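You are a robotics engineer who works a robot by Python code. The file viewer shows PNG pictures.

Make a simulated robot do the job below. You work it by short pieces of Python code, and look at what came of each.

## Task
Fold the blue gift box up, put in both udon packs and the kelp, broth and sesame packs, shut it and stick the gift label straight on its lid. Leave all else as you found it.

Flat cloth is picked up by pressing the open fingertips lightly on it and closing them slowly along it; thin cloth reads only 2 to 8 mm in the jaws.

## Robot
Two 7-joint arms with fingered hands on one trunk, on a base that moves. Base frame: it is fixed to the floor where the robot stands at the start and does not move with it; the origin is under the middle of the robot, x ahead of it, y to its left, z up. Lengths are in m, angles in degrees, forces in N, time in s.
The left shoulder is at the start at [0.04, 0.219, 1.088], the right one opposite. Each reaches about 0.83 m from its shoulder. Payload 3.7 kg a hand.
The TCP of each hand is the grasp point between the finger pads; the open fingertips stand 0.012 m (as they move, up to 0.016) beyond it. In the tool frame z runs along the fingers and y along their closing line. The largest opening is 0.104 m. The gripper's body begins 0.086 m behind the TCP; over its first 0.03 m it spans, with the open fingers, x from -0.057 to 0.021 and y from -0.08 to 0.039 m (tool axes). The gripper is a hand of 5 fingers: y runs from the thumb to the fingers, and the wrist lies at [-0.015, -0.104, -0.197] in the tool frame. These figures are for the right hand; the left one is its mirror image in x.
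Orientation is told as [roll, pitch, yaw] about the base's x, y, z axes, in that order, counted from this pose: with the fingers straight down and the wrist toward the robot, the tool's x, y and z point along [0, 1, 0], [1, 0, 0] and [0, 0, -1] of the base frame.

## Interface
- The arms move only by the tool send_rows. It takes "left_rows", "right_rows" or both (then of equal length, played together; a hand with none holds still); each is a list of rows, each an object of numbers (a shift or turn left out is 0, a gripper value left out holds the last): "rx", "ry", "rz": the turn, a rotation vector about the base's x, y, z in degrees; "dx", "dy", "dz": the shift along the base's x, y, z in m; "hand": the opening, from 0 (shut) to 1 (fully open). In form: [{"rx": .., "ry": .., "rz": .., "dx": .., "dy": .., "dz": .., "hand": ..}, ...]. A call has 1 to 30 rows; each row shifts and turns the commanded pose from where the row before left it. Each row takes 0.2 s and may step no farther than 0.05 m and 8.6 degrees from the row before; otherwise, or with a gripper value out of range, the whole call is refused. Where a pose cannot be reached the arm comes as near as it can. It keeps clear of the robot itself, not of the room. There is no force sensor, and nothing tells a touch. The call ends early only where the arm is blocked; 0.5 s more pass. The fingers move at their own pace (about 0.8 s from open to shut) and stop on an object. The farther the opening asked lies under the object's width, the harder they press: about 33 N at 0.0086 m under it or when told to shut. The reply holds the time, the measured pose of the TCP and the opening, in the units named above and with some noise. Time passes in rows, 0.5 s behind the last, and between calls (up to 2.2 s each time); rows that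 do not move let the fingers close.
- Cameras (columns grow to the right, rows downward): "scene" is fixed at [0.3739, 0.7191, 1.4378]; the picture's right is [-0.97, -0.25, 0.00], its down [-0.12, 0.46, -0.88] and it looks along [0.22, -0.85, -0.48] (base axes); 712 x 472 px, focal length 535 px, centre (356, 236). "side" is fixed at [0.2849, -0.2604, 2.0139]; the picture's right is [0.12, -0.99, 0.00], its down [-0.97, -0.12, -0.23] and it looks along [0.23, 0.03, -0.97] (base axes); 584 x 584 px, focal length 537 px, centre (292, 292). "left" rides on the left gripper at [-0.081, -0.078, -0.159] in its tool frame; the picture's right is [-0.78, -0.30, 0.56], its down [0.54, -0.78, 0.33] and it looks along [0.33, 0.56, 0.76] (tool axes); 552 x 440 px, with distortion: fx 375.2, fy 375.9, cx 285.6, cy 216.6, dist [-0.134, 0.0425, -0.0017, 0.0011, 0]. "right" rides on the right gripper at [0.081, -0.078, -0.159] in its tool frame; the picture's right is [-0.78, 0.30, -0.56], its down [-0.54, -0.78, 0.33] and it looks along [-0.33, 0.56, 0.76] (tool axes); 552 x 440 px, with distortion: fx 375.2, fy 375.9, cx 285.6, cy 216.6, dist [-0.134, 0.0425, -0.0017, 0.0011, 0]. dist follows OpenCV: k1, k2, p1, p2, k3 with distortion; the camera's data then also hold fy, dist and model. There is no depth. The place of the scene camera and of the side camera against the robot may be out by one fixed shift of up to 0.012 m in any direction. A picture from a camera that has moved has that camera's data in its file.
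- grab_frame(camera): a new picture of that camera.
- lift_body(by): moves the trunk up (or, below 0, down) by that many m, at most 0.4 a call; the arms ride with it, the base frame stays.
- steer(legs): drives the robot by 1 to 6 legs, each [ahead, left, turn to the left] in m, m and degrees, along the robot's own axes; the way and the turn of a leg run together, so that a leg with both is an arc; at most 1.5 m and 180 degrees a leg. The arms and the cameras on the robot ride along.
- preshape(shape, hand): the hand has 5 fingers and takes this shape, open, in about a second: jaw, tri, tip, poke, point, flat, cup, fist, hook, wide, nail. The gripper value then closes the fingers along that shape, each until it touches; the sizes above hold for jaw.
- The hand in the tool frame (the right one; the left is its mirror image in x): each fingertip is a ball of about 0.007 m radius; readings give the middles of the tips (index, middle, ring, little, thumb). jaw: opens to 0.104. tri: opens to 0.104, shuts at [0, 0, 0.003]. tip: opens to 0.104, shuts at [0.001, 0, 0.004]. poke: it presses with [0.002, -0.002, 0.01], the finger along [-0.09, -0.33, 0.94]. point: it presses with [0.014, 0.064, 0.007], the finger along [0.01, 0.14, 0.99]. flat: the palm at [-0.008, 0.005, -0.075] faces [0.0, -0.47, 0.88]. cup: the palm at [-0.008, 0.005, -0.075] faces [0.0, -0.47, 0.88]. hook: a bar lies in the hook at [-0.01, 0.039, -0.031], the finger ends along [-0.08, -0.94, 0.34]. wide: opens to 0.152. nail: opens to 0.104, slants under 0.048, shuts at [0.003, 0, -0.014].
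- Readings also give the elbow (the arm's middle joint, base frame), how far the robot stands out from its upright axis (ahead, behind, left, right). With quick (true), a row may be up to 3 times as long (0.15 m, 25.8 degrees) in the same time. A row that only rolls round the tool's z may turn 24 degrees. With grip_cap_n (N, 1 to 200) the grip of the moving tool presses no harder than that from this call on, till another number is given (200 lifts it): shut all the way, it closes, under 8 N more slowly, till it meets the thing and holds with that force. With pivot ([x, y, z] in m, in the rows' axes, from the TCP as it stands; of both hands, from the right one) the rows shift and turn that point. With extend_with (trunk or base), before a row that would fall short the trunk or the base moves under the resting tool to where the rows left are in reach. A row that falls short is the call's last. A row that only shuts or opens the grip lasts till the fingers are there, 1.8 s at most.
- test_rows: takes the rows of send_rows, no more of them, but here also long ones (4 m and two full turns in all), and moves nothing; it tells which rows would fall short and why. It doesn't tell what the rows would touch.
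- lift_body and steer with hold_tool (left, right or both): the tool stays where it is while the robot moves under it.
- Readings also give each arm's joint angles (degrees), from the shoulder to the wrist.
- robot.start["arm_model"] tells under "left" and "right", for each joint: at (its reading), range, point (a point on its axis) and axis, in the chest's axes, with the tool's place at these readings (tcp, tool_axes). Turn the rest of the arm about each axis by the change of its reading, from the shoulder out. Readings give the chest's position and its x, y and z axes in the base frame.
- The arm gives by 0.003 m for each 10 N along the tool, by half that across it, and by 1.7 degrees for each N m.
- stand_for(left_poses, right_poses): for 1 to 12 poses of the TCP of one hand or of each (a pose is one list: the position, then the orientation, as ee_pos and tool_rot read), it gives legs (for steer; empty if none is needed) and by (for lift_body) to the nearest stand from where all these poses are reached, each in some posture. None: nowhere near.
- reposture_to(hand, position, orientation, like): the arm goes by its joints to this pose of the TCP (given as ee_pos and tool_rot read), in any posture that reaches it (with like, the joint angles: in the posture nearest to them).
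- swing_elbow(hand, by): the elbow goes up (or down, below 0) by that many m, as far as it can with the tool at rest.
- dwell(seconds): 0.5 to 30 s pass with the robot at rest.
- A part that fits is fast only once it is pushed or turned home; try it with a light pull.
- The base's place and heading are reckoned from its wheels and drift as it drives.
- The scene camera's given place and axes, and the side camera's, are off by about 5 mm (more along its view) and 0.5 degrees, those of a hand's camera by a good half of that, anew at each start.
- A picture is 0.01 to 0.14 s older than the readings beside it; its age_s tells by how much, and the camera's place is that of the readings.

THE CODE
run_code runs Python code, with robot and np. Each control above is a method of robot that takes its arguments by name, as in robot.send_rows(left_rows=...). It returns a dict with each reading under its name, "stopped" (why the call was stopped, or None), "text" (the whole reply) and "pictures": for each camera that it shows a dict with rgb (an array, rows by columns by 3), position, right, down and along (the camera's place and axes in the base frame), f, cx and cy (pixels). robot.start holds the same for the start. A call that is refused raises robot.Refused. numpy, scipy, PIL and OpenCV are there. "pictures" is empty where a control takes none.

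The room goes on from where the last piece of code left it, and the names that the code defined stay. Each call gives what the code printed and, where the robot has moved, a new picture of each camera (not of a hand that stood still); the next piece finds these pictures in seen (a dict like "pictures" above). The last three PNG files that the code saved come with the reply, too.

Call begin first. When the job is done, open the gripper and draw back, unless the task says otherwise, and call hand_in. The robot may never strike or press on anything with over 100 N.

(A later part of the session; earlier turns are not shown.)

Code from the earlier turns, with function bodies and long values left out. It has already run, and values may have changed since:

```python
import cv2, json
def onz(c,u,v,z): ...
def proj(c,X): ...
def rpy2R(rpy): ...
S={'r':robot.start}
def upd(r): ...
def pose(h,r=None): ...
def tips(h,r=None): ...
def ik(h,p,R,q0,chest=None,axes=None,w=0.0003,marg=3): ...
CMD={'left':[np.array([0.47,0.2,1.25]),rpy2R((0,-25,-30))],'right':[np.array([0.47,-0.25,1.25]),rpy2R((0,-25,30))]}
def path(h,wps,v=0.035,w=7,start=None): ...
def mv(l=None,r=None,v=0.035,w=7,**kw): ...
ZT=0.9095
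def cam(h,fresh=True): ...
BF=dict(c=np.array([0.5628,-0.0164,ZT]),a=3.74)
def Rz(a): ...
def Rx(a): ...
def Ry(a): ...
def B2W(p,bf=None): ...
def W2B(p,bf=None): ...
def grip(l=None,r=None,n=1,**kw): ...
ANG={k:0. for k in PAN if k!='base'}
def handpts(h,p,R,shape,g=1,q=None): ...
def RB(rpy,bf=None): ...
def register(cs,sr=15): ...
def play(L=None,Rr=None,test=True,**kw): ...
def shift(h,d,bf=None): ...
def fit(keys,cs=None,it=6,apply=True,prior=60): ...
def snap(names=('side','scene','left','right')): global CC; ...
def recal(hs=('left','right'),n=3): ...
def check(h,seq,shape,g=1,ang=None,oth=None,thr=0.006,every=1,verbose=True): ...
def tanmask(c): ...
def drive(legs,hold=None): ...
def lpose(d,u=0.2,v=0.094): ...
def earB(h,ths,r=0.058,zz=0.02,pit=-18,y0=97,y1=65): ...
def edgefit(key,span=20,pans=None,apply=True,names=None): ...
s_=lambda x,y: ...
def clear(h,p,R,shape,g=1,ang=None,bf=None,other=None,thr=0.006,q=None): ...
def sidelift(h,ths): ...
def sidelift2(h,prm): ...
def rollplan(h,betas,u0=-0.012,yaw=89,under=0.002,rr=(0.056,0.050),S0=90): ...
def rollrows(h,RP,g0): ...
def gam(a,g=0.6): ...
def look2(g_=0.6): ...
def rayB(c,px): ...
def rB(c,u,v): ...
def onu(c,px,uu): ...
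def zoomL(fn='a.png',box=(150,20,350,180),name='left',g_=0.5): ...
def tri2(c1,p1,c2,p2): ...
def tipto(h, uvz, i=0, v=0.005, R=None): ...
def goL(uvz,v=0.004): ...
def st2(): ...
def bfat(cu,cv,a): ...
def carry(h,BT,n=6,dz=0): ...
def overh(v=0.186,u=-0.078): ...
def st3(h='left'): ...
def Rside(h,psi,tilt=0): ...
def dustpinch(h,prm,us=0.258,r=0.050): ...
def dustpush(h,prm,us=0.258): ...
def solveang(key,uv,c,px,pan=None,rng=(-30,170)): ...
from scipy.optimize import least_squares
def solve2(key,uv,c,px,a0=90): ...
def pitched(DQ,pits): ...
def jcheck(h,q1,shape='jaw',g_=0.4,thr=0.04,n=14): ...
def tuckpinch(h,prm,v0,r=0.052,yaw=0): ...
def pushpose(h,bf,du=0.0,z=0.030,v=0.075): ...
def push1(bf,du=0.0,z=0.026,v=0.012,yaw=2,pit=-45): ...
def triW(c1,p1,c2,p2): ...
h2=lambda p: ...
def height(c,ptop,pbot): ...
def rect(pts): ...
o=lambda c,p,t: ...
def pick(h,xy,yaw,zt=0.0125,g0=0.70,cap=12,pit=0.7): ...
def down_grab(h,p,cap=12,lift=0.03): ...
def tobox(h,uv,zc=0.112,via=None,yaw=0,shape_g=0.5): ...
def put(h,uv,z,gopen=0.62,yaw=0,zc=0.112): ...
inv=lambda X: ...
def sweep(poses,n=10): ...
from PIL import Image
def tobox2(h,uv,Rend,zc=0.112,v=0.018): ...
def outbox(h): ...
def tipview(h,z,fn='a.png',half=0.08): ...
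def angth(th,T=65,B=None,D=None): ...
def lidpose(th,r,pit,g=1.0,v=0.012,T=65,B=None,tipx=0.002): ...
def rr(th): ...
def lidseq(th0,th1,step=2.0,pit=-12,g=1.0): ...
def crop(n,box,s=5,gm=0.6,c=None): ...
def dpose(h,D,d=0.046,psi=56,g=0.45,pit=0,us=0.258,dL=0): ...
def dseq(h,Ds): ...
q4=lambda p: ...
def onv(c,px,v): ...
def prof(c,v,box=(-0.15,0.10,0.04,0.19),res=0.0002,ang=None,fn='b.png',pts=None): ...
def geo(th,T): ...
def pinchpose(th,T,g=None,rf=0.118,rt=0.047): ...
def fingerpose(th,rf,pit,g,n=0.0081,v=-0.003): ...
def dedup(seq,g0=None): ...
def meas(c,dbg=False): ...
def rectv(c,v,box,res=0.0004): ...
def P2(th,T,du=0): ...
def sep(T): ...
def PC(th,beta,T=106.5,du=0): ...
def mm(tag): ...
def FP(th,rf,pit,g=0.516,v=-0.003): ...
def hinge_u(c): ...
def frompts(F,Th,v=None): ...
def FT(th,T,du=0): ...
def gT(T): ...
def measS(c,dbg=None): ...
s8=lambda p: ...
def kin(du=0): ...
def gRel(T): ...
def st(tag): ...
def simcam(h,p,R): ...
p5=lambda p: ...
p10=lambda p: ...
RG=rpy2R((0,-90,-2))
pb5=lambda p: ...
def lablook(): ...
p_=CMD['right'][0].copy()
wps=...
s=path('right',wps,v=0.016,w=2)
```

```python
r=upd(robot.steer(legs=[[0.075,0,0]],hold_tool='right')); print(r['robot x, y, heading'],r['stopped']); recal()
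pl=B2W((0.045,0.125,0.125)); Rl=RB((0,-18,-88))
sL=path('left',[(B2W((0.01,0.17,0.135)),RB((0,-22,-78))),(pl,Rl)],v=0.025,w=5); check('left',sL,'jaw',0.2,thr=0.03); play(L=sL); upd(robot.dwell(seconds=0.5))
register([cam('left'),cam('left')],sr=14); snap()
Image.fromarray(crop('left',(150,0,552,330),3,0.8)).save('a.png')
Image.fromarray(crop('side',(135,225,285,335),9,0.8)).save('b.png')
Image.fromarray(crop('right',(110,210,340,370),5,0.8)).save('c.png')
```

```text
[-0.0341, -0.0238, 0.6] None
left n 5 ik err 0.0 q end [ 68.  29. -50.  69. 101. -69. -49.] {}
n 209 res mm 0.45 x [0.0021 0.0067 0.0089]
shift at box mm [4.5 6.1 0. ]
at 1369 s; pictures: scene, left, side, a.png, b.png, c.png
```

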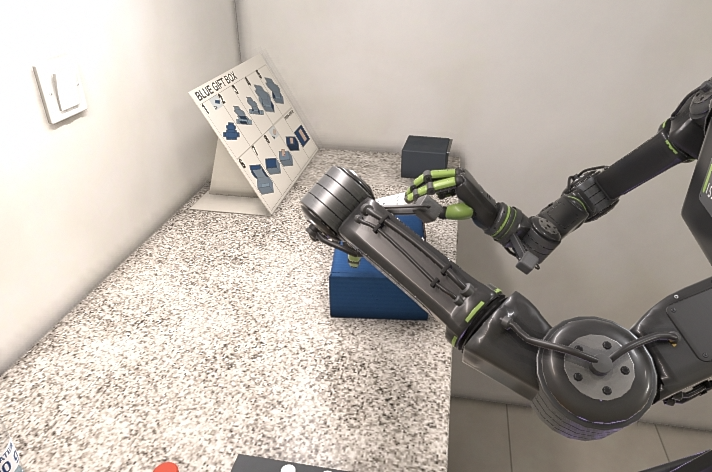

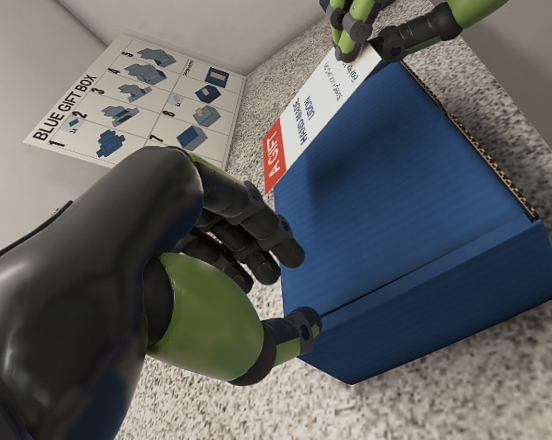

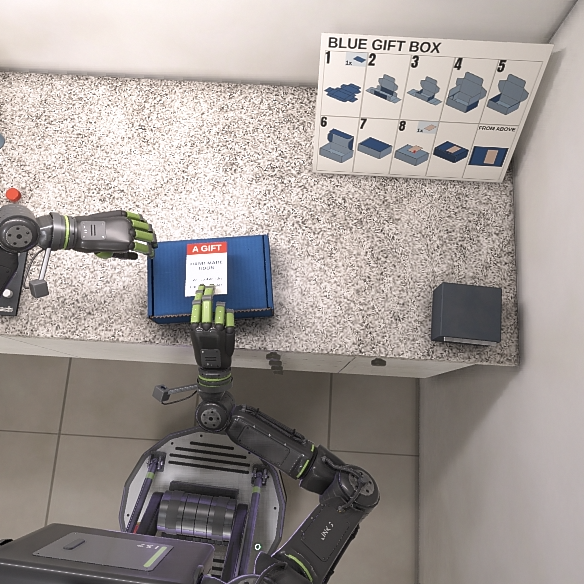

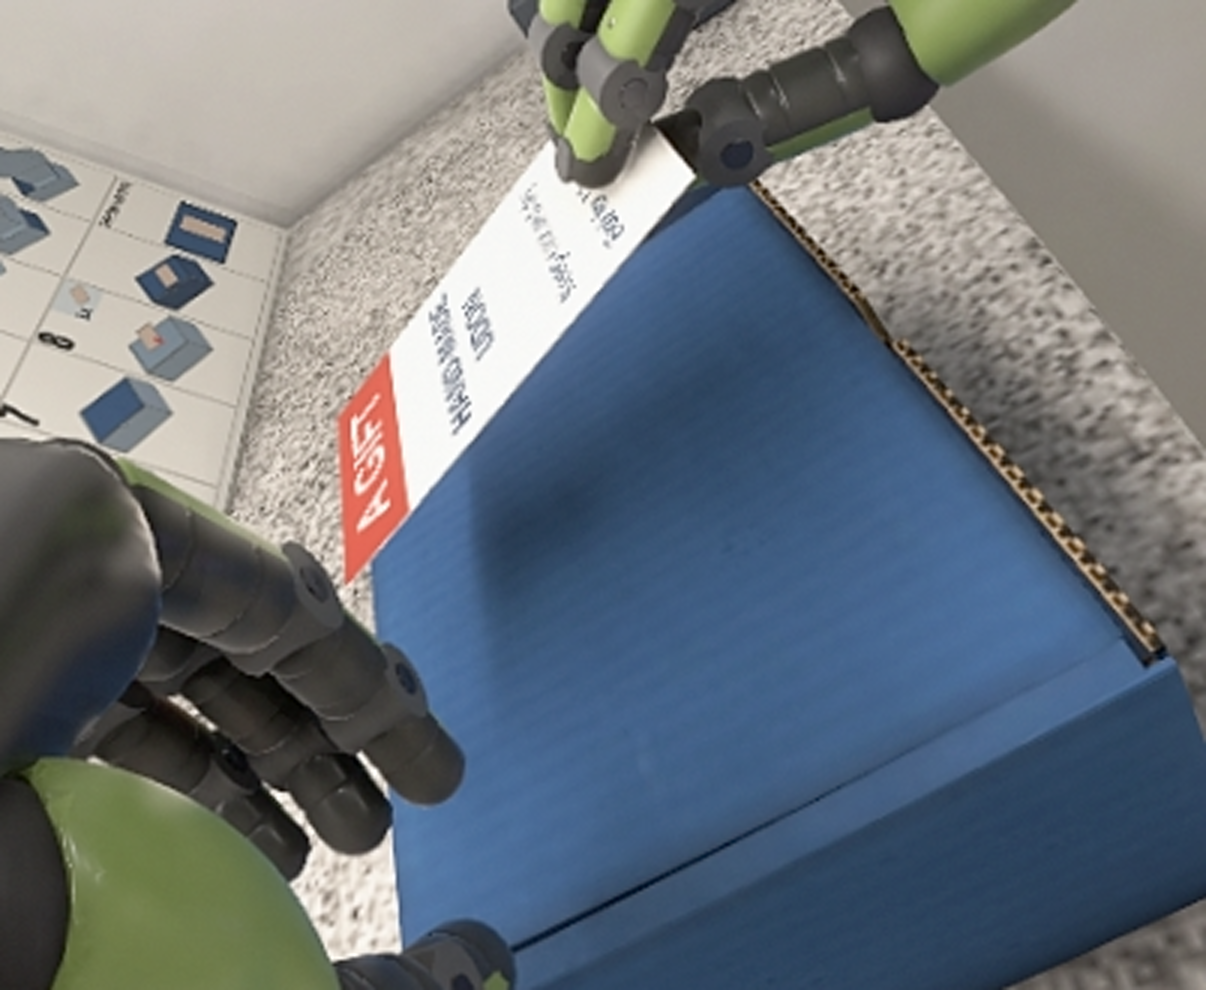

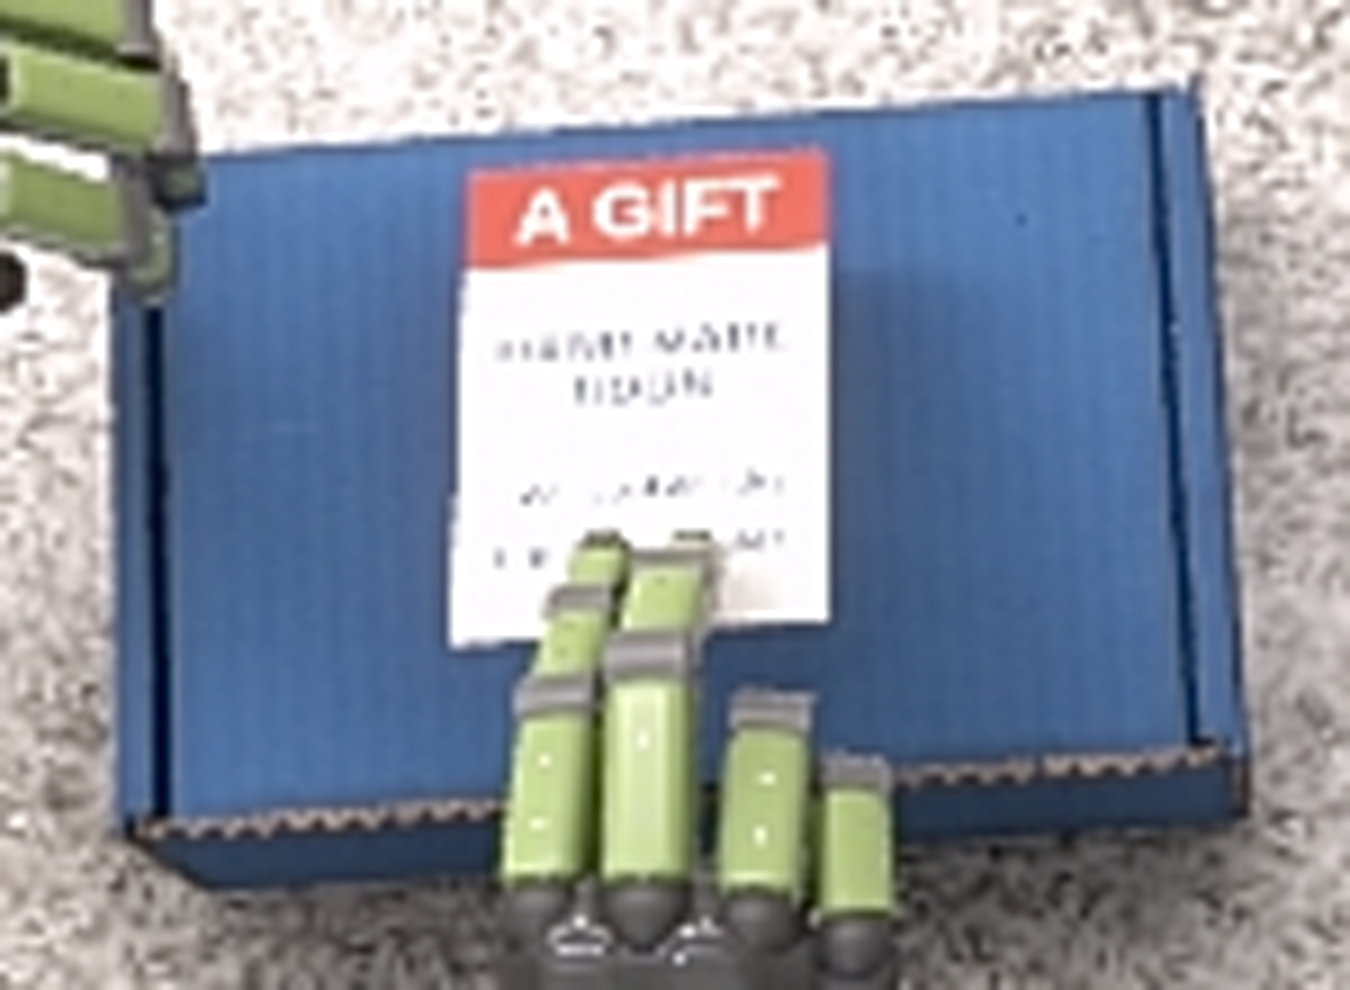

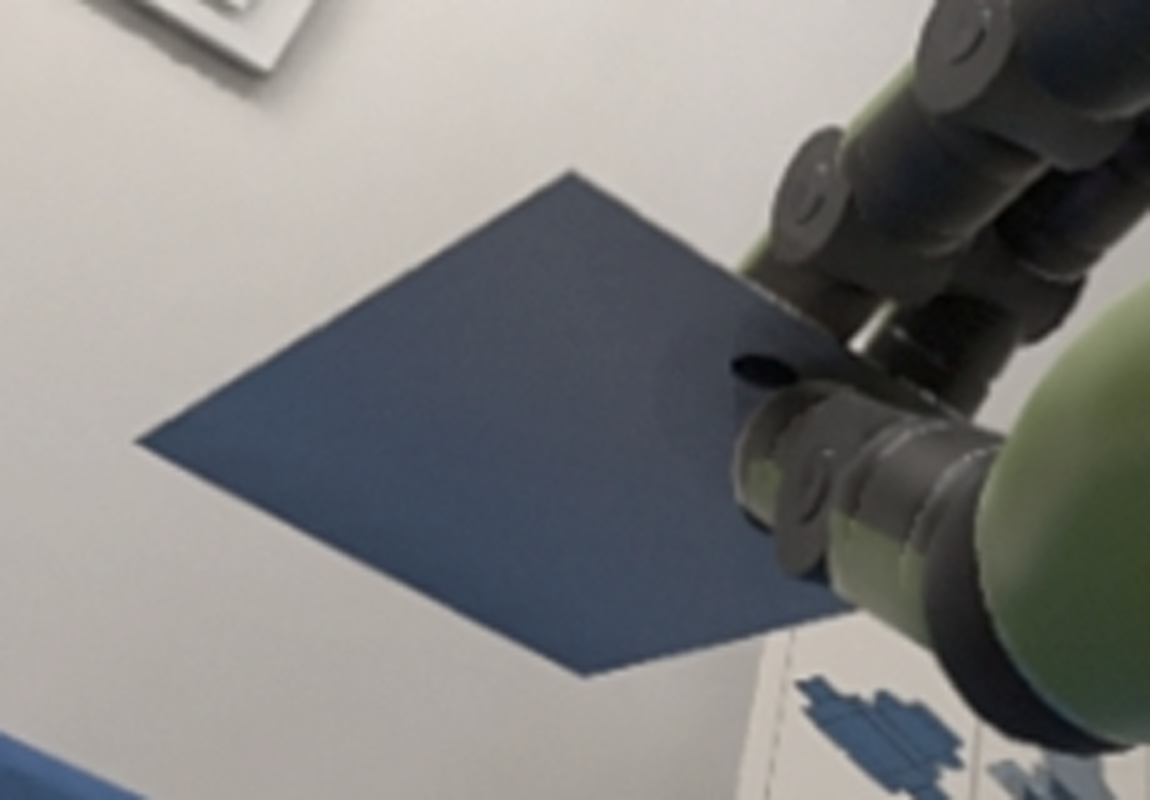

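```python
fit(['x','y','a'],cs={k:CC[k] for k in ('side','scene','left')},apply=False)
fit(['x','y','a'],cs={k:CC[k] for k in ('side',)},apply=False); fit(['x','y','a'],cs={k:CC[k] for k in ('left',)},apply=False)
pz=lambda o_,s_:(lambda p:np.array([o_[0]+p[0]/s_-0.5,o_[1]+p[1]/s_-0.5]))
zl,zs,zr=pz((150,0),3),pz((135,225),9),pz((110,210),5)
OB=[('left','BL',zl((347,583))),('left','BR',zl((338,418))),('left','FL',zl((696,176))),
    ('side','BL',zs((469,173))),('side','BR',zs((828,149))),('side','FL',zs((449,647))),('side','FR',zs((829,621))),
    ('right','FL',zr((573,169))),('right','BL',zr((135,441))),('right','BR',zr((586,678)))]
LW,LH=0.076,0.114
def lcorn(x,w=None,h=None):
    w=w or LW;h=h or LH
    R=Rz(BF['a']+x[3])@Ry(x[4])@Rx(x[5]); c=B2W(x[:3]/1000)
    return {k:c+R@[a*h/2,b*w/2,0] for k,(a,b) in dict(BL=(1,1),BR=(1,-1),FL=(-1,1),FR=(-1,-1)).items()}
def lfit(OB,cs,free=False):
    def f(x):
        C=lcorn(x[:6],*(x[6:]/1000 if free else (None,None)))
        return np.concatenate([(proj(cs[n],C[k])[0]-px)*(1 if n=='side' else 0.4) for n,k,px in OB])
    s_=least_squares(f,np.r_[[0,0,135,0,15,0],[76,114] if free else []]); return s_.x,s_.fun
x,res=lfit(OB,CC,True); print(x.round(2),res.round(1))
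for n in ('left','right'): print(n,lfit([o_ for o_ in OB if o_[0] in (n,'side')],CC)[0].round(2))
print('lr',lfit([o_ for o_ in OB if o_[0]!='side'],CC)[0].round(2))
for nm,p in [('R back',(1148,95)),('R front',(1190,745)),('L mid',(165,310)),('L front',(172,815)),('F l',(140,832)),('F r',(1225,752)),('B l',(205,158)),('B r',(1150,92))]:
    print(nm,(W2B(np.array(onz(CC['side'],*zs(p),ZT+0.0795)))*1000).round(1))
for nm,p in [('F l',(1160,652)),('F notch',(897,345)),('F far',(757,187)),('B far',(372,565)),('B near',(402,945)),('lid L1',(515,946)),('lid L2',(850,783))]:
    print('left',nm,(W2B(np.array(onz(CC['left'],*zl(p),ZT+0.0795)))*1000).round(1))
print(W2B(pose('right')[0]))
```

```text
fit {'x': -1.0, 'y': -1.4, 'a': -0.3} med px 0.55 | box in counter frame [-28.5 -51.6   0. ] 7.33
fit {'x': -0.9, 'y': -1.4, 'a': -0.2} med px 0.58 | box in counter frame [-28.4 -51.7   0. ] 7.44
fit {'x': -1.3, 'y': -1.4, 'a': 0.1} med px 0.38 | box in counter frame [-28.7 -51.7   0. ] 7.71
[ -5.27  -4.75 138.44  -0.69  15.61  -0.48  75.31 114.04] [-0.6  0.6 -0.4 -0.1 -0.4 -0.2  1.1  0.8  0.3  0.8  1.4  0.4  0.5  0.5 -0.9 -0.5 -0.5 -0.3 -0.6 -0.6]
left [ -5.2   -3.58 139.09  -0.81  15.67  -0.69]
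right [ -4.66  -4.96 138.67  -0.6   15.61  -0.32]
lr [ -5.91  -5.87 137.81  -0.54  15.51  -0.05]
R back [  73.  -110.2   79.5]
R front [ -75.8 -109.7   79.5]
L mid [ 39.8 110.3  79.5]
L front [-74.2 111.   79.5]
F l [-77.4 118.   79.5]
F r [ -77.9 -117.1   79.5]
B l [ 74.5 100.7  79.5]
B r [  73.6 -110.7   79.5]
left F l [-79.7 117.5  79.5]
left F notch [-79.3  11.9  79.5]
left F far [-79.8 -91.   79.5]
left B far [ 72.7 -38.8  79.5]
left B near [73.4 96.3 79.5]
left lid L1 [ 45.7 109.8  79.5]
left lid L2 [-26.5 111.4  79.5]
[-0.0526 -0.0067  0.1518]
at 1369 s; pictures: none, as the robot has not moved
```

```python
xl=np.array([-5.3,-4.7,138.4,-0.7,15.6,-0.5]); LW=0.0755
def lpose(x): return B2W(np.array(x[:3])/1000),Rz(BF['a']+x[3])@Ry(x[4])@Rx(x[5])
def ltarget(h,tilt=19,du=0,dv=0,dy=0):
    t=np.radians(tilt); return np.array([55.5+du-57*np.cos(t),0.4+dv,79.6+h+57*np.sin(t),-0.2+dy,tilt,0])
def handfor(xt,x0,cmd):
    c0,R0_=lpose(x0); c1,R1_=lpose(xt); dR=R1_@R0_.T; return c1+dR@(cmd[0]-c0),dR@cmd[1]
cmd0=[CMD['right'][0].copy(),CMD['right'][1].copy()]
ANG.update(B=91,L=90,T=90)
for h in (7,0):
    p,R=handfor(ltarget(h),xl,cmd0); q,e=ik('right',p,R,S['r']['right_joint angles'])
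    print(h,W2B(p).round(4),q.round(0),clear('right',p,R,'jaw',0.0,thr=0.02,q=q),clear('right',p,R,'jaw',0.12,thr=0.02,q=q))
pr,Rr_=handfor(ltarget(7),xl,cmd0)
RL=RB((0,-1,-97)); GL=0.25
def lpress(u,z,v=0.0,R=None):
    R=RL if R is None else R
    return B2W((u,v,z))-R@np.array([-0.003,0,0.0035]),R
for z in (0.125,0.088):
    p,R=lpress(0.038,z); q,e=ik('left',p,R,S['r']['left_joint angles']); print(q.round(0),round(e,4),clear('left',p,R,'jaw',GL,thr=0.012,q=q,other=handpts('right',pr,Rr_,'jaw',0.1)))
    print((W2B(p+np.array([[-0.006,0.0205,0.0042],[0.011,0.0205,0.004],[0.027,0.021,0],[0,-0.0205,0.0032]])@R.T)*1000).round(1).tolist())
mv(r=[(pr,Rr_)],v=0.008,w=1.5)
mv(l=[lpress(0.045,0.135,0.075)+(GL,)],v=0.02,w=4); upd(robot.dwell(seconds=0.5)); snap()
print(W2B(pose('right')[0]),(pose('right')[0]-CMD['right'][0])*1000)
def drawlab(n,x,box,s_):
    im=crop(n,box,s_,0.8).copy(); C=lcorn(x); P=np.array([C[k] for k in ('BL','BR','FR','FL')]); uv=(proj(CC[n],P)-box[:2]+0.5)*s_
    for a in uv: cv2.drawMarker(im,tuple(np.round(a).astype(int).tolist()),(0,255,0),cv2.MARKER_CROSS,14,1)
    return im
Image.fromarray(drawlab('left',ltarget(7),(200,60,552,400),3)).save('a.png'); Image.fromarray(drawlab('side',ltarget(7),(135,225,285,335),9)).save('b.png'); Image.fromarray(drawlab('right',ltarget(7),(110,210,340,370),5)).save('c.png')
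```

```text
7 [-0.0449 -0.0014  0.1222] [ 30.  29. -66. 110. 104.  60. -81.] {} {'F': (19.2, 'th0'), 'L': (19.5, 'th0'), 'T': (19.5, 'th0')}
0 [-0.0449 -0.0014  0.1152] [ 30.  29. -66. 109. 103.  60. -80.] {'F': (16.0, 'th0'), 'L': (16.1, 'th0'), 'T': (16.1, 'th0')} {'F': (13.9, 'th1'), 'L': (13.7, 'th1'), 'T': (13.7, 'th1')}
[ 85.  -2. -60.  30.  93. -79. -58.] 0.0 {}
[[32.5, -20.0, 124.7], [49.4, -22.1, 124.9], [65.2, -24.4, 128.9], [43.5, 20.0, 124.9]]
[ 82.  -2. -61.  30.  92. -77. -60.] 0.0 {'B': (7.4, 'r2'), 'L': (0.4, 'm2')}
[[32.5, -20.0, 87.7], [49.4, -22.1, 87.9], [65.2, -24.4, 91.9], [43.5, 20.0, 87.9]]
[-0.0468 -0.0022  0.122 ] [-1.7104 -1.1229 -0.1588]
at 1372 s; pictures: scene, right, left, side, a.png, b.png, c.png
```

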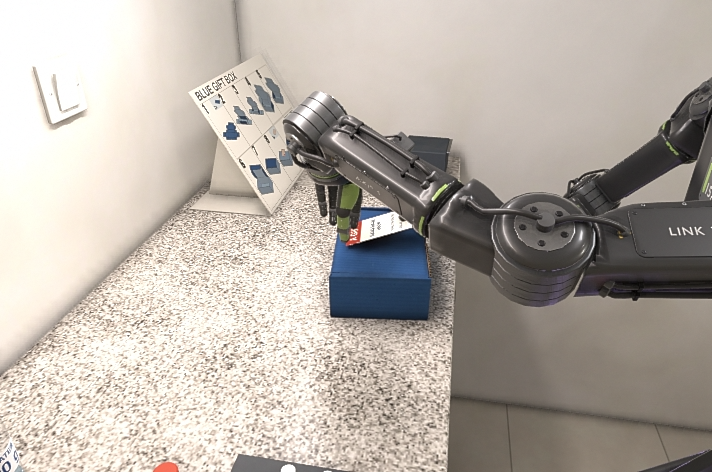

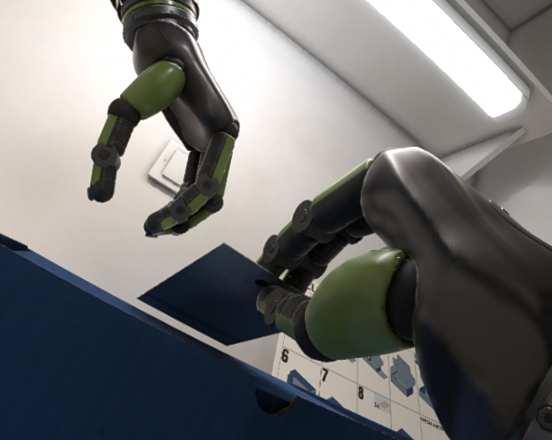

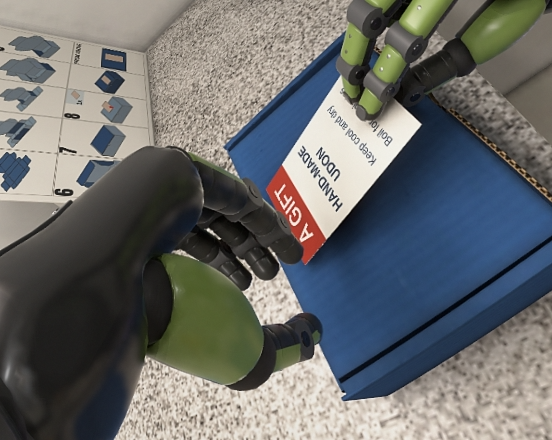

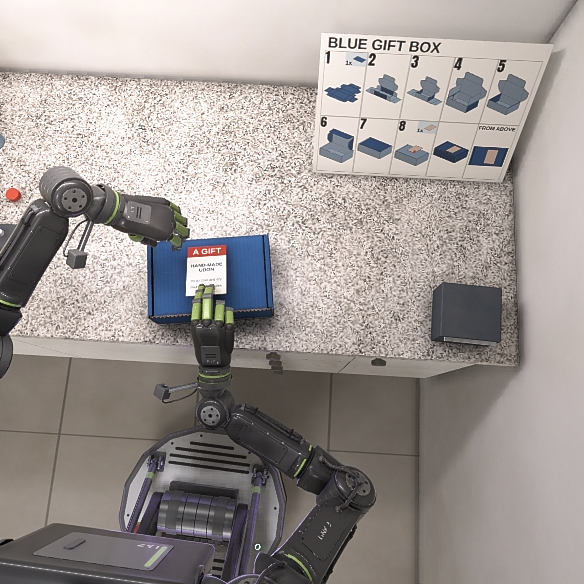

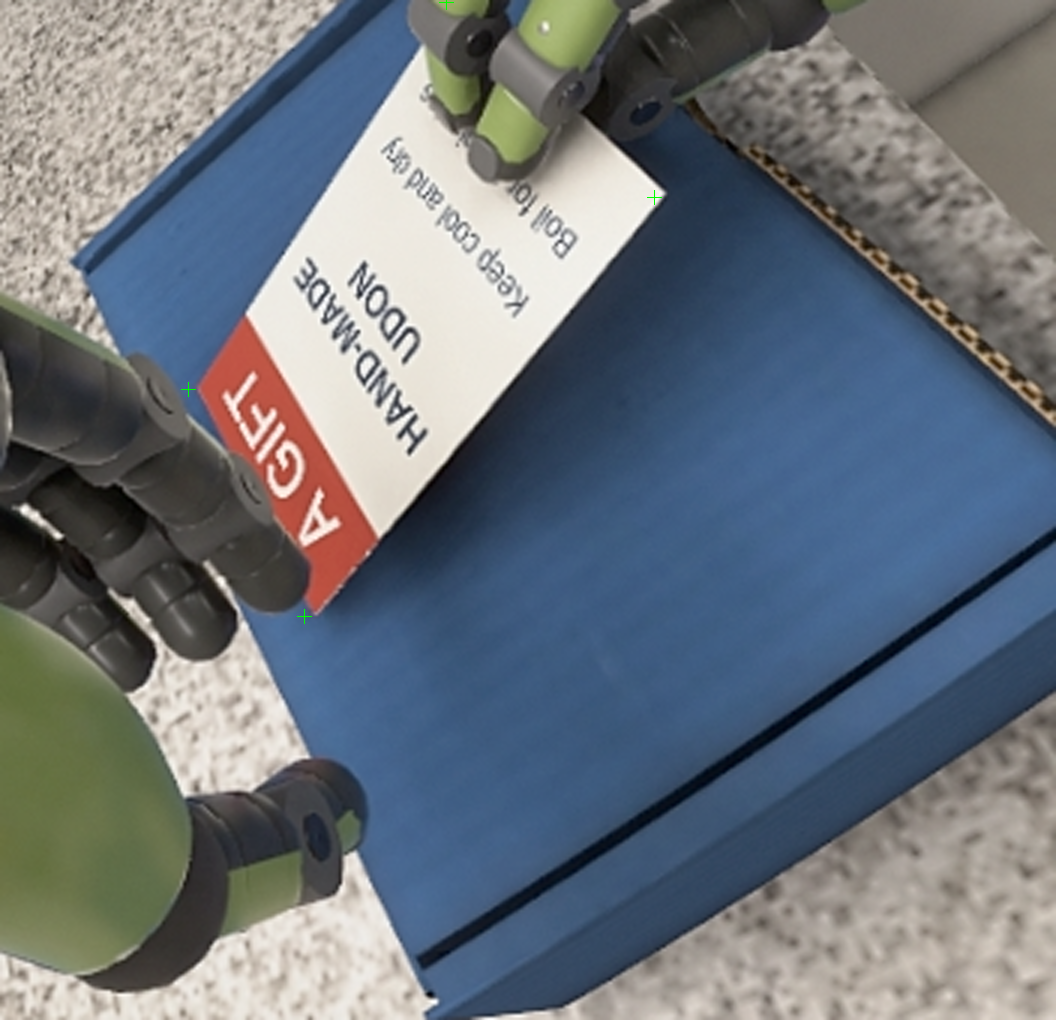

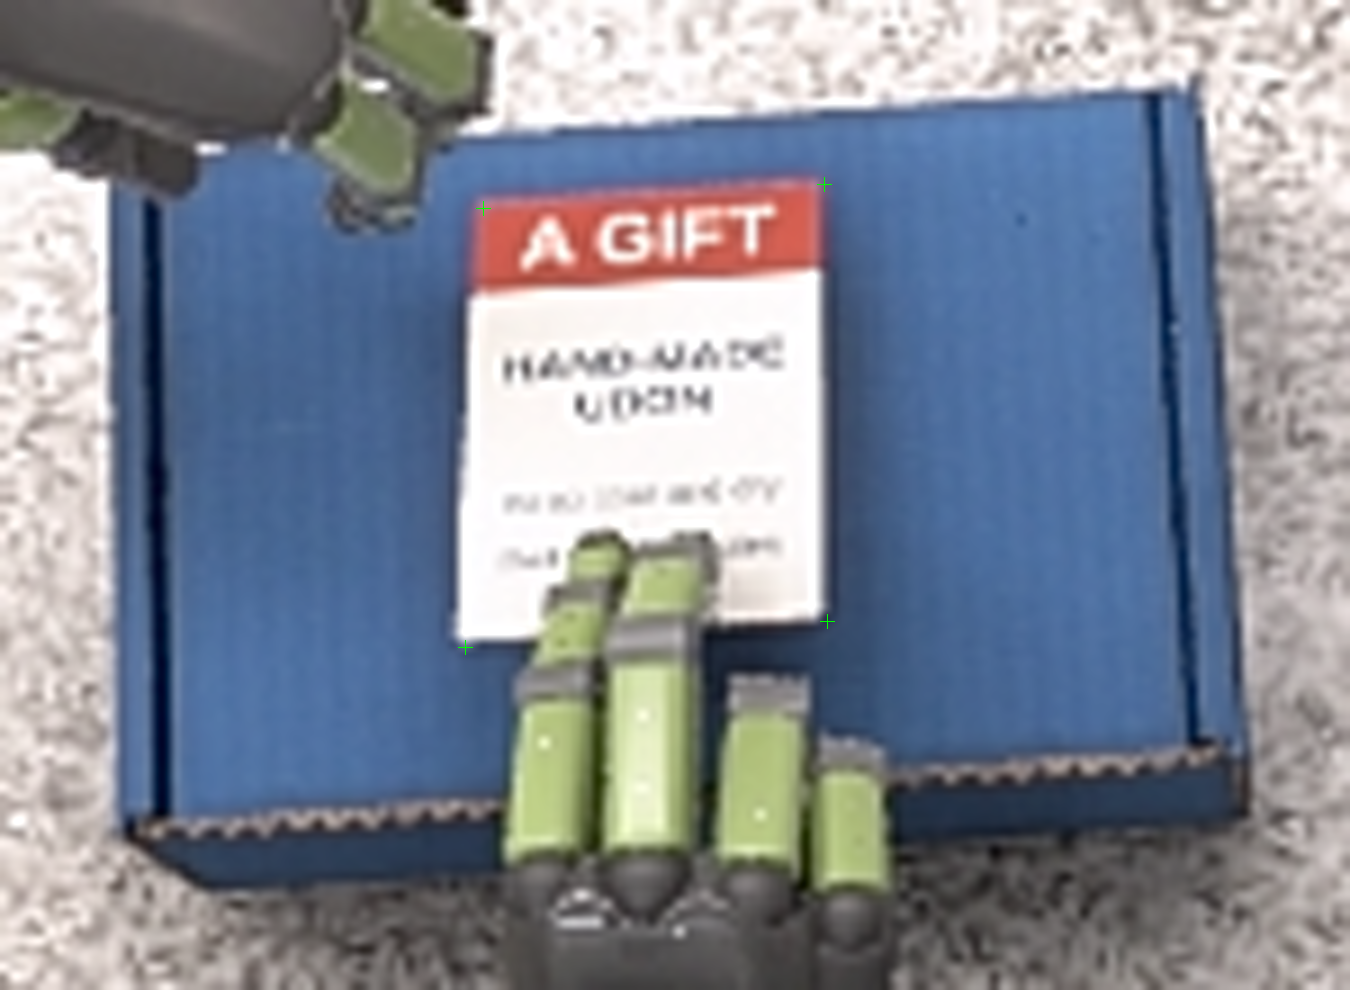

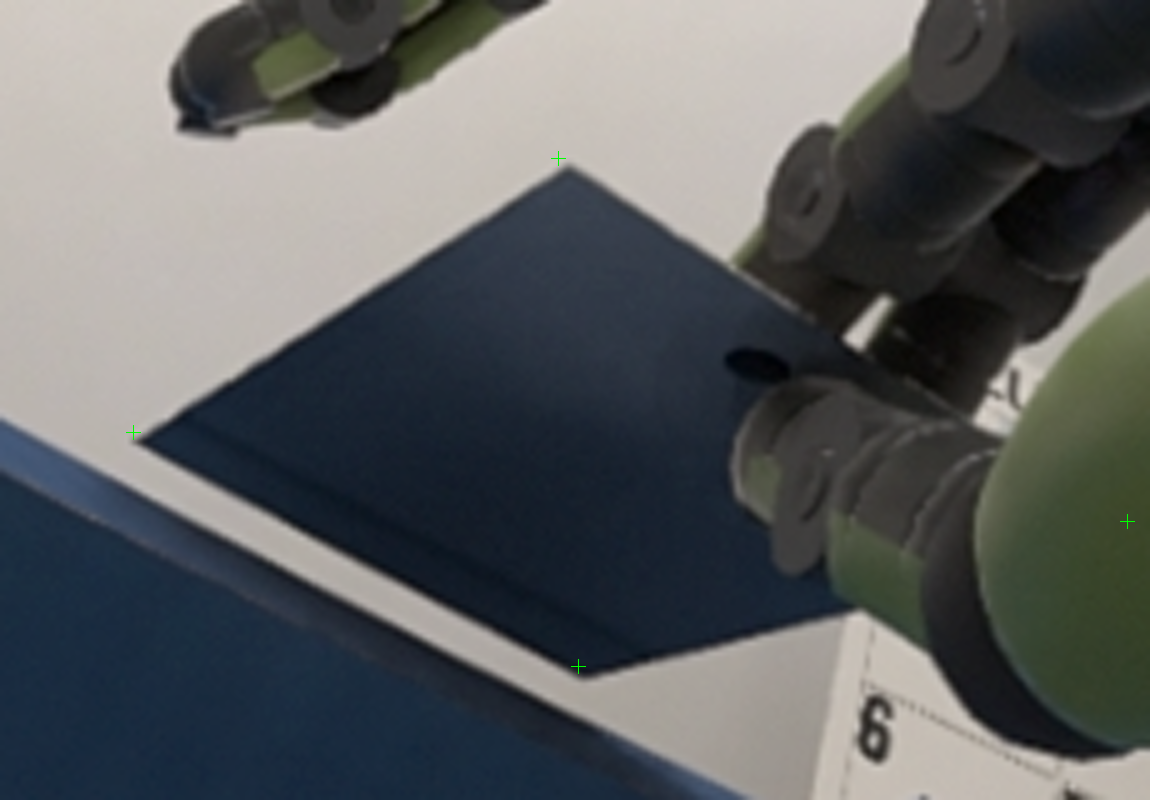

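```python
zl=pz((200,60),3)
for nm,p in [('B far',(86,274)),('B near',(421,966)),('B mid',(255,625)),('F1',(760,157)),('F2',(1050,408)),('lid L1',(430,958)),('lid L2',(1050,535)),('lid R1',(88,270)),('lid R2',(385,10))]:
    print('left',nm,(W2B(np.array(onz(CC['left'],*zl(p),ZT+0.0795)))*1000).round(1))
OB=[('left','BL',zl((316,614))),('left','BR',zl((198,385))),('left','FL',zl((666,193))),
    ('side','BL',zs((478,201))),('side','BR',zs((823,177))),('side','FL',zs((456,640))),('side','FR',zs((822,617))),
    ('right','FL',zr((569,164))),('right','BL',zr((135,441))),('right','BR',zr((586,678)))]
x,res=lfit(OB,CC); print('all',x.round(2),'target',ltarget(7).round(2))
for n,idx in [('left',range(3)),('side',range(3,7))]:
    C=lcorn(x); print(n,[(OB[i][1],(W2B(np.array(onz(CC[n],*OB[i][2],C[OB[i][1]][2])))*1000).round(1).tolist()) for i in idx])
xl=x; cmd0=[CMD['right'][0].copy(),CMD['right'][1].copy()]
```

```text
left B far [  70.8 -110.9   79.5]
left B near [ 70.4 112.8  79.5]
left B mid [70.4 27.4 79.5]
left F1 [-81.1  15.9  79.5]
left F2 [-81.5  95.2  79.5]
left lid L1 [ 67.9 112.4  79.5]
left lid L2 [-66.3 112.4  79.5]
left lid R1 [  69.6 -111.7   79.5]
left lid R2 [ -47.4 -104.6   79.5]
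all [  0.88   0.52 104.93  -0.26  19.58  -0.53] target [  1.61   0.4  105.16  -0.2   19.     0.  ]
left [('BL', [53.3, 38.8, 85.5]), ('BR', [52.6, -36.7, 86.2]), ('FL', [-54.1, 39.4, 123.7])]
side [('BL', [57.7, 39.2, 85.5]), ('BR', [57.2, -37.3, 86.2]), ('FL', [-50.5, 40.2, 123.7]), ('FR', [-51.7, -36.3, 124.4])]
at 1372 s; pictures: none, as the robot has not moved
```

```python
def goto_lab(h,tilt=16.5,v=0.003):
    xt=ltarget(h,tilt,du=-1.0,dv=0.0,dy=0.35); p,R=handfor(xt,xl,cmd0); mv(r=[(p,R)],v=v,w=1.0); upd(robot.dwell(seconds=0.5)); return xt
ims=[]
for h in (3.0,1.0,-0.3):
    xt=goto_lab(h); c=cam('right'); ims.append(crop('right',(115,260,275,370),4,0.6,c=c)); print(h,(W2B(pose('right')[0])*1000).round(1))
Image.fromarray(np.vstack([np.hstack(ims[:2]),np.hstack([ims[2],ims[2]*0])])).save('c.png')
snap(('left','side')); Image.fromarray(drawlab('left',xt,(200,60,552,400),3)).save('a.png')
```

```text
3.0 [-48.1  -1.8 112.4]
1.0 [-47.   -1.7 111.4]
-0.3 [-48.   -0.6 108.9]
at 1376 s; pictures: scene, right, side, c.png, a.png
```

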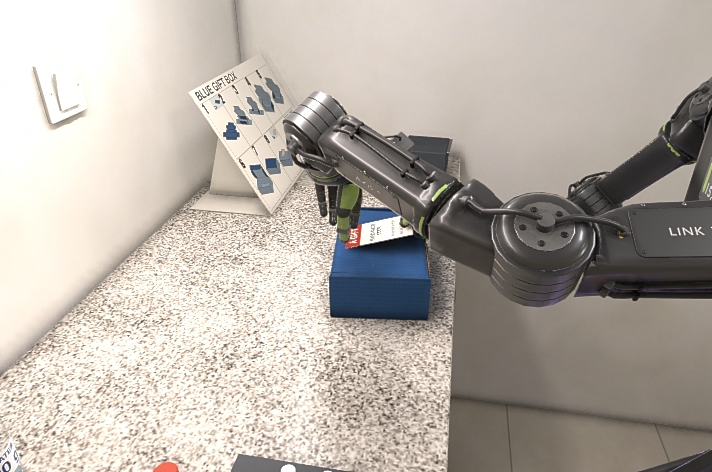

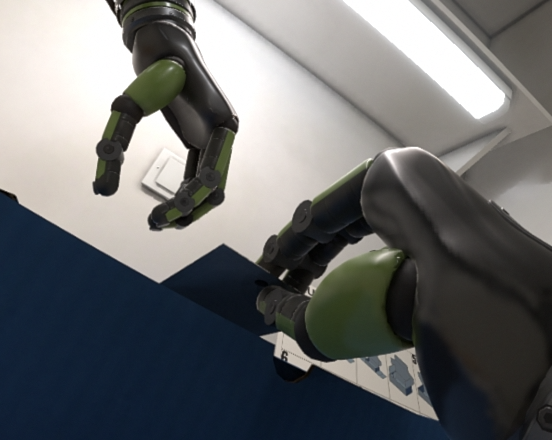

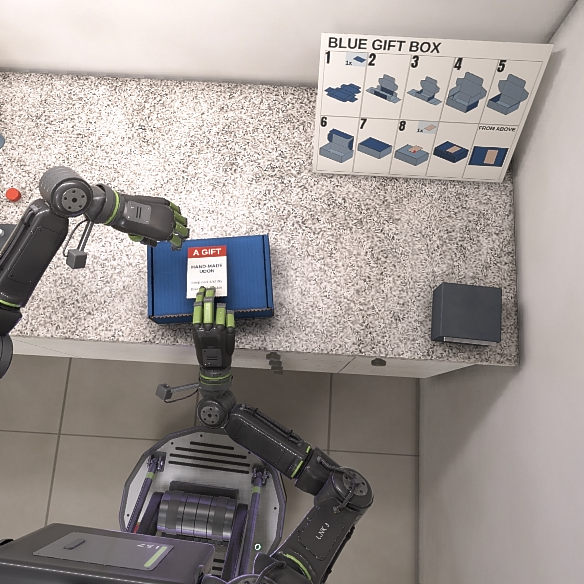

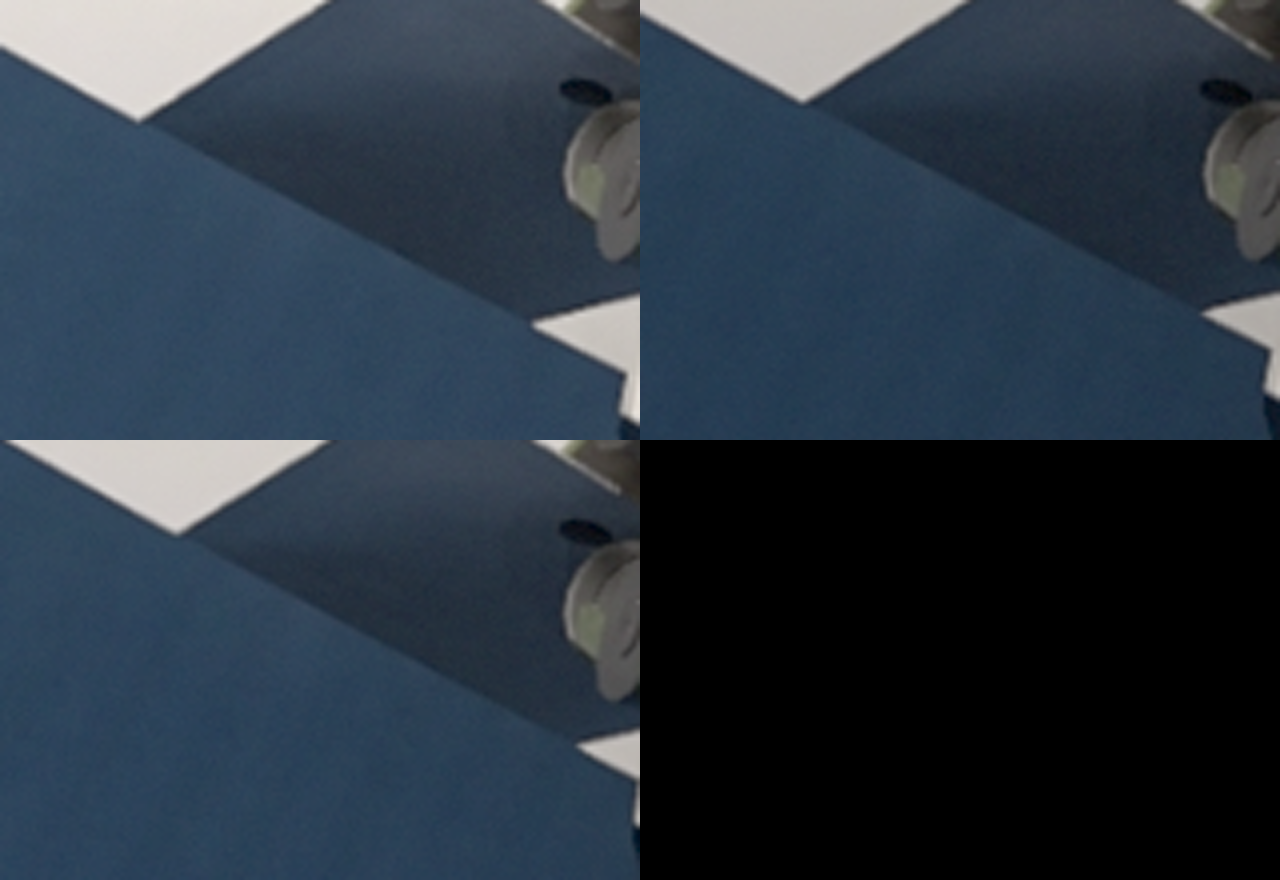

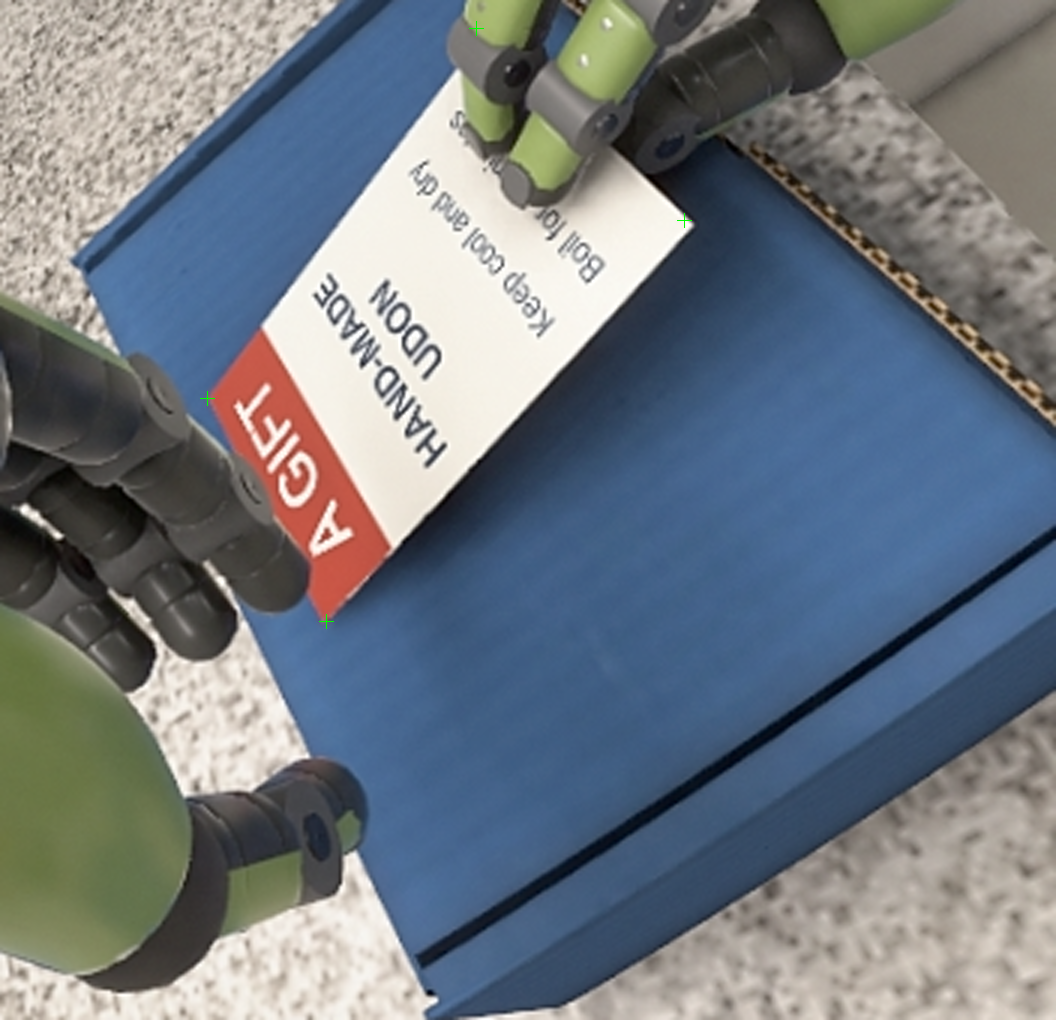

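```python
RL=RB((0,-1,-82))
mv(l=[lpress(0.042,0.125,0.0),lpress(0.041,0.099,0.0)],v=0.012,w=3); upd(robot.dwell(seconds=0.5))
tp=W2B(tips('left'))*1000; print(tp.round(1)); m_=tp[[0,4]].mean(0)
d_=(np.array([41,0.4,93.0])-m_)/1000
mv(l=shift('left',d_),v=0.002); print((W2B(tips('left'))[[0,4]]*1000).round(1).tolist())
for i in range(3):
    mv(l=shift('left',(0,0,-0.0014)),v=0.0014); print((W2B(tips('left'))[[0,1,4]]*1000).round(1).tolist(),((pose('left')[0]-CMD['left'][0])*1000).round(1),(W2B(pose('right')[0])*1000).round(1))
snap(('left','side','right')); Image.fromarray(crop('left',(200,60,552,400),3,0.8)).save('a.png')
```

```text
[[ 40.6 -20.9  98.1]
 [ 58.1 -18.6  98.2]
 [ 74.6 -16.6 103.1]
 [ 88.5 -15.3 115.7]
 [ 40.5  21.1  99.1]]
[[41.7, -19.6, 94.9], [41.6, 22.4, 95.9]]
[[41.8, -19.6, 94.7], [59.3, -17.3, 94.8], [41.7, 22.4, 95.7]] [0.8 0.7 3.4] [-46.6  -0.5 109.1]
[[41.6, -19.6, 94.0], [59.0, -17.3, 94.1], [42.7, 22.5, 94.7]] [0.5 0.7 4.1] [-46.7  -0.3 109.1]
[[41.9, -19.7, 93.8], [59.4, -17.4, 93.9], [42.6, 22.1, 94.6]] [0.9 0.6 5.3] [-46.7  -0.3 109.2]
at 1382 s; pictures: scene, left, side, a.png
```

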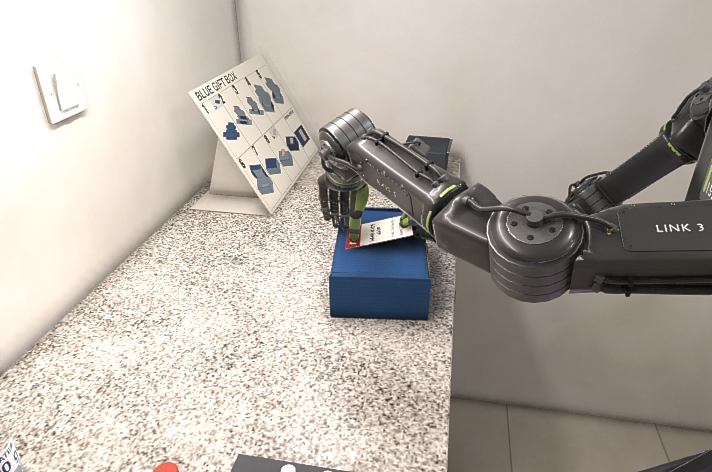

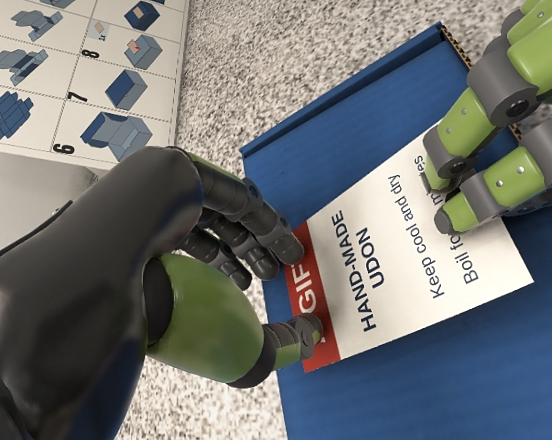

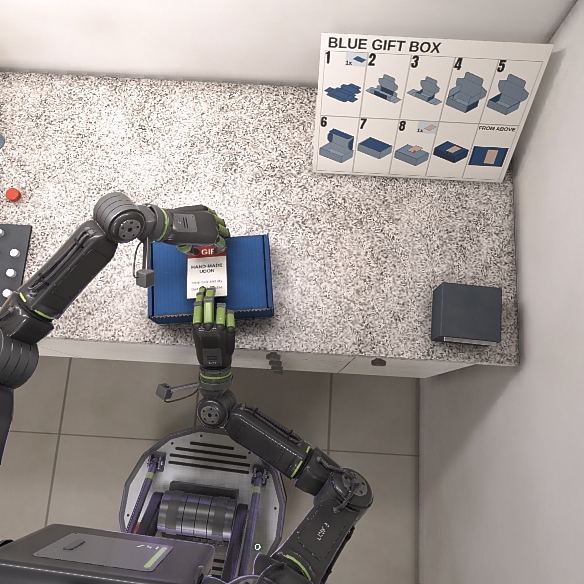

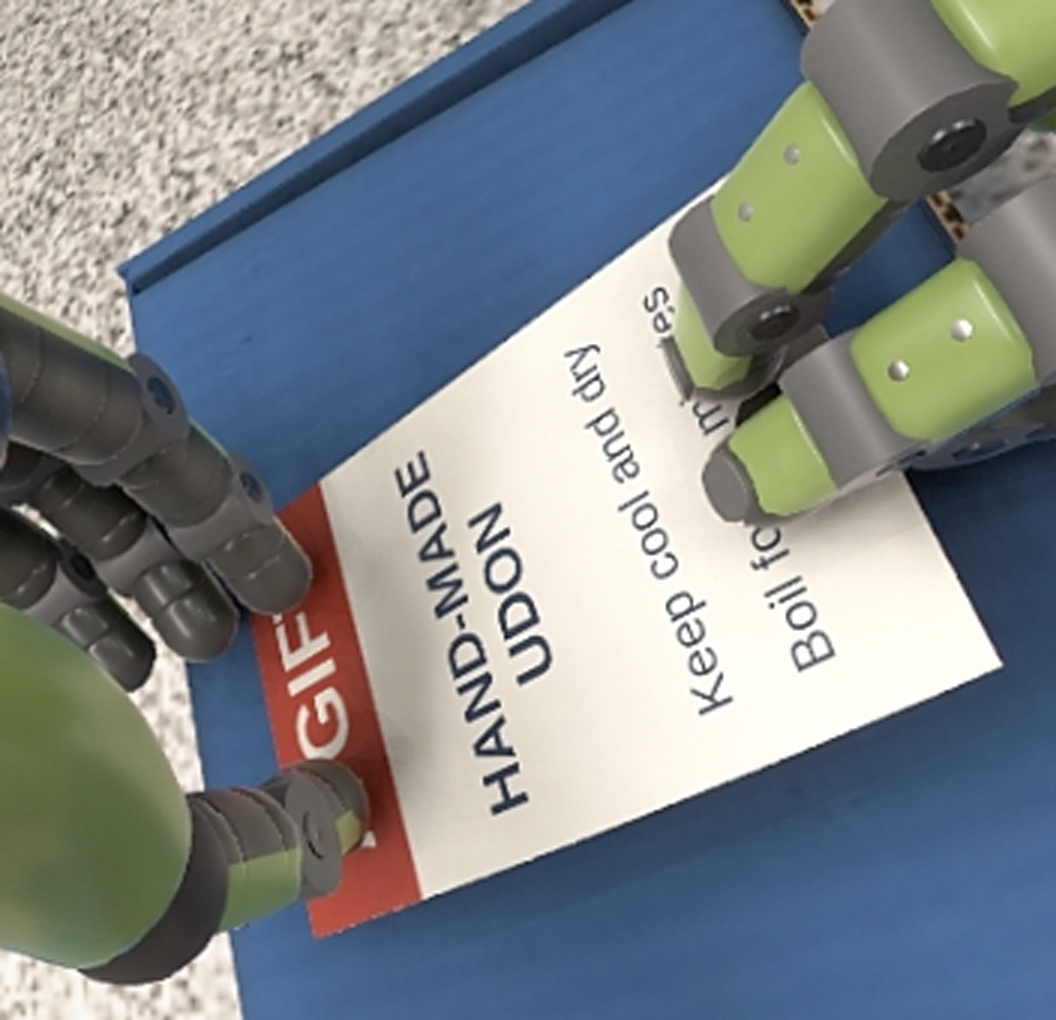

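```python
mv(l=shift('left',(0,0,0.0012)),v=0.0012)
grip(r=0.11,n=2); upd(robot.dwell(seconds=0.5)); print(S['r']['right_fingertips'][4],((pose('left')[0]-CMD['left'][0])*1000).round(1))
c1=cam('left')
pL,pR=CMD['left'][0].copy(),CMD['right'][0].copy(); U=Rz(BF['a'])@[1,0,0]
n=12
play(L=[(pL+[0,0,-0.0022*(i+1)/n],CMD['left'][1]) for i in range(n)],Rr=[(pR-U*0.027*(i+1)/n,CMD['right'][1]) for i in range(n)])
upd(robot.dwell(seconds=0.5)); print((W2B(tips('left'))[[0,1,4]]*1000).round(1).tolist(),((pose('left')[0]-CMD['left'][0])*1000).round(1))
snap(('left','side','right')); Image.fromarray(np.hstack([crop('left',(220,60,552,400),2,0.8,c=c1),crop('left',(220,60,552,400),2,0.8)])).save('a.png')
```

```text
[-0.0007, -0.0159, 0.0029] [0.  0.5 4.1]
[[40.1, -20.0, 88.4], [57.6, -17.7, 88.5], [40.7, 21.4, 89.3]] [-0.8 -0.   0.9]
at 1388 s; pictures: scene, right, left, side, a.png
```

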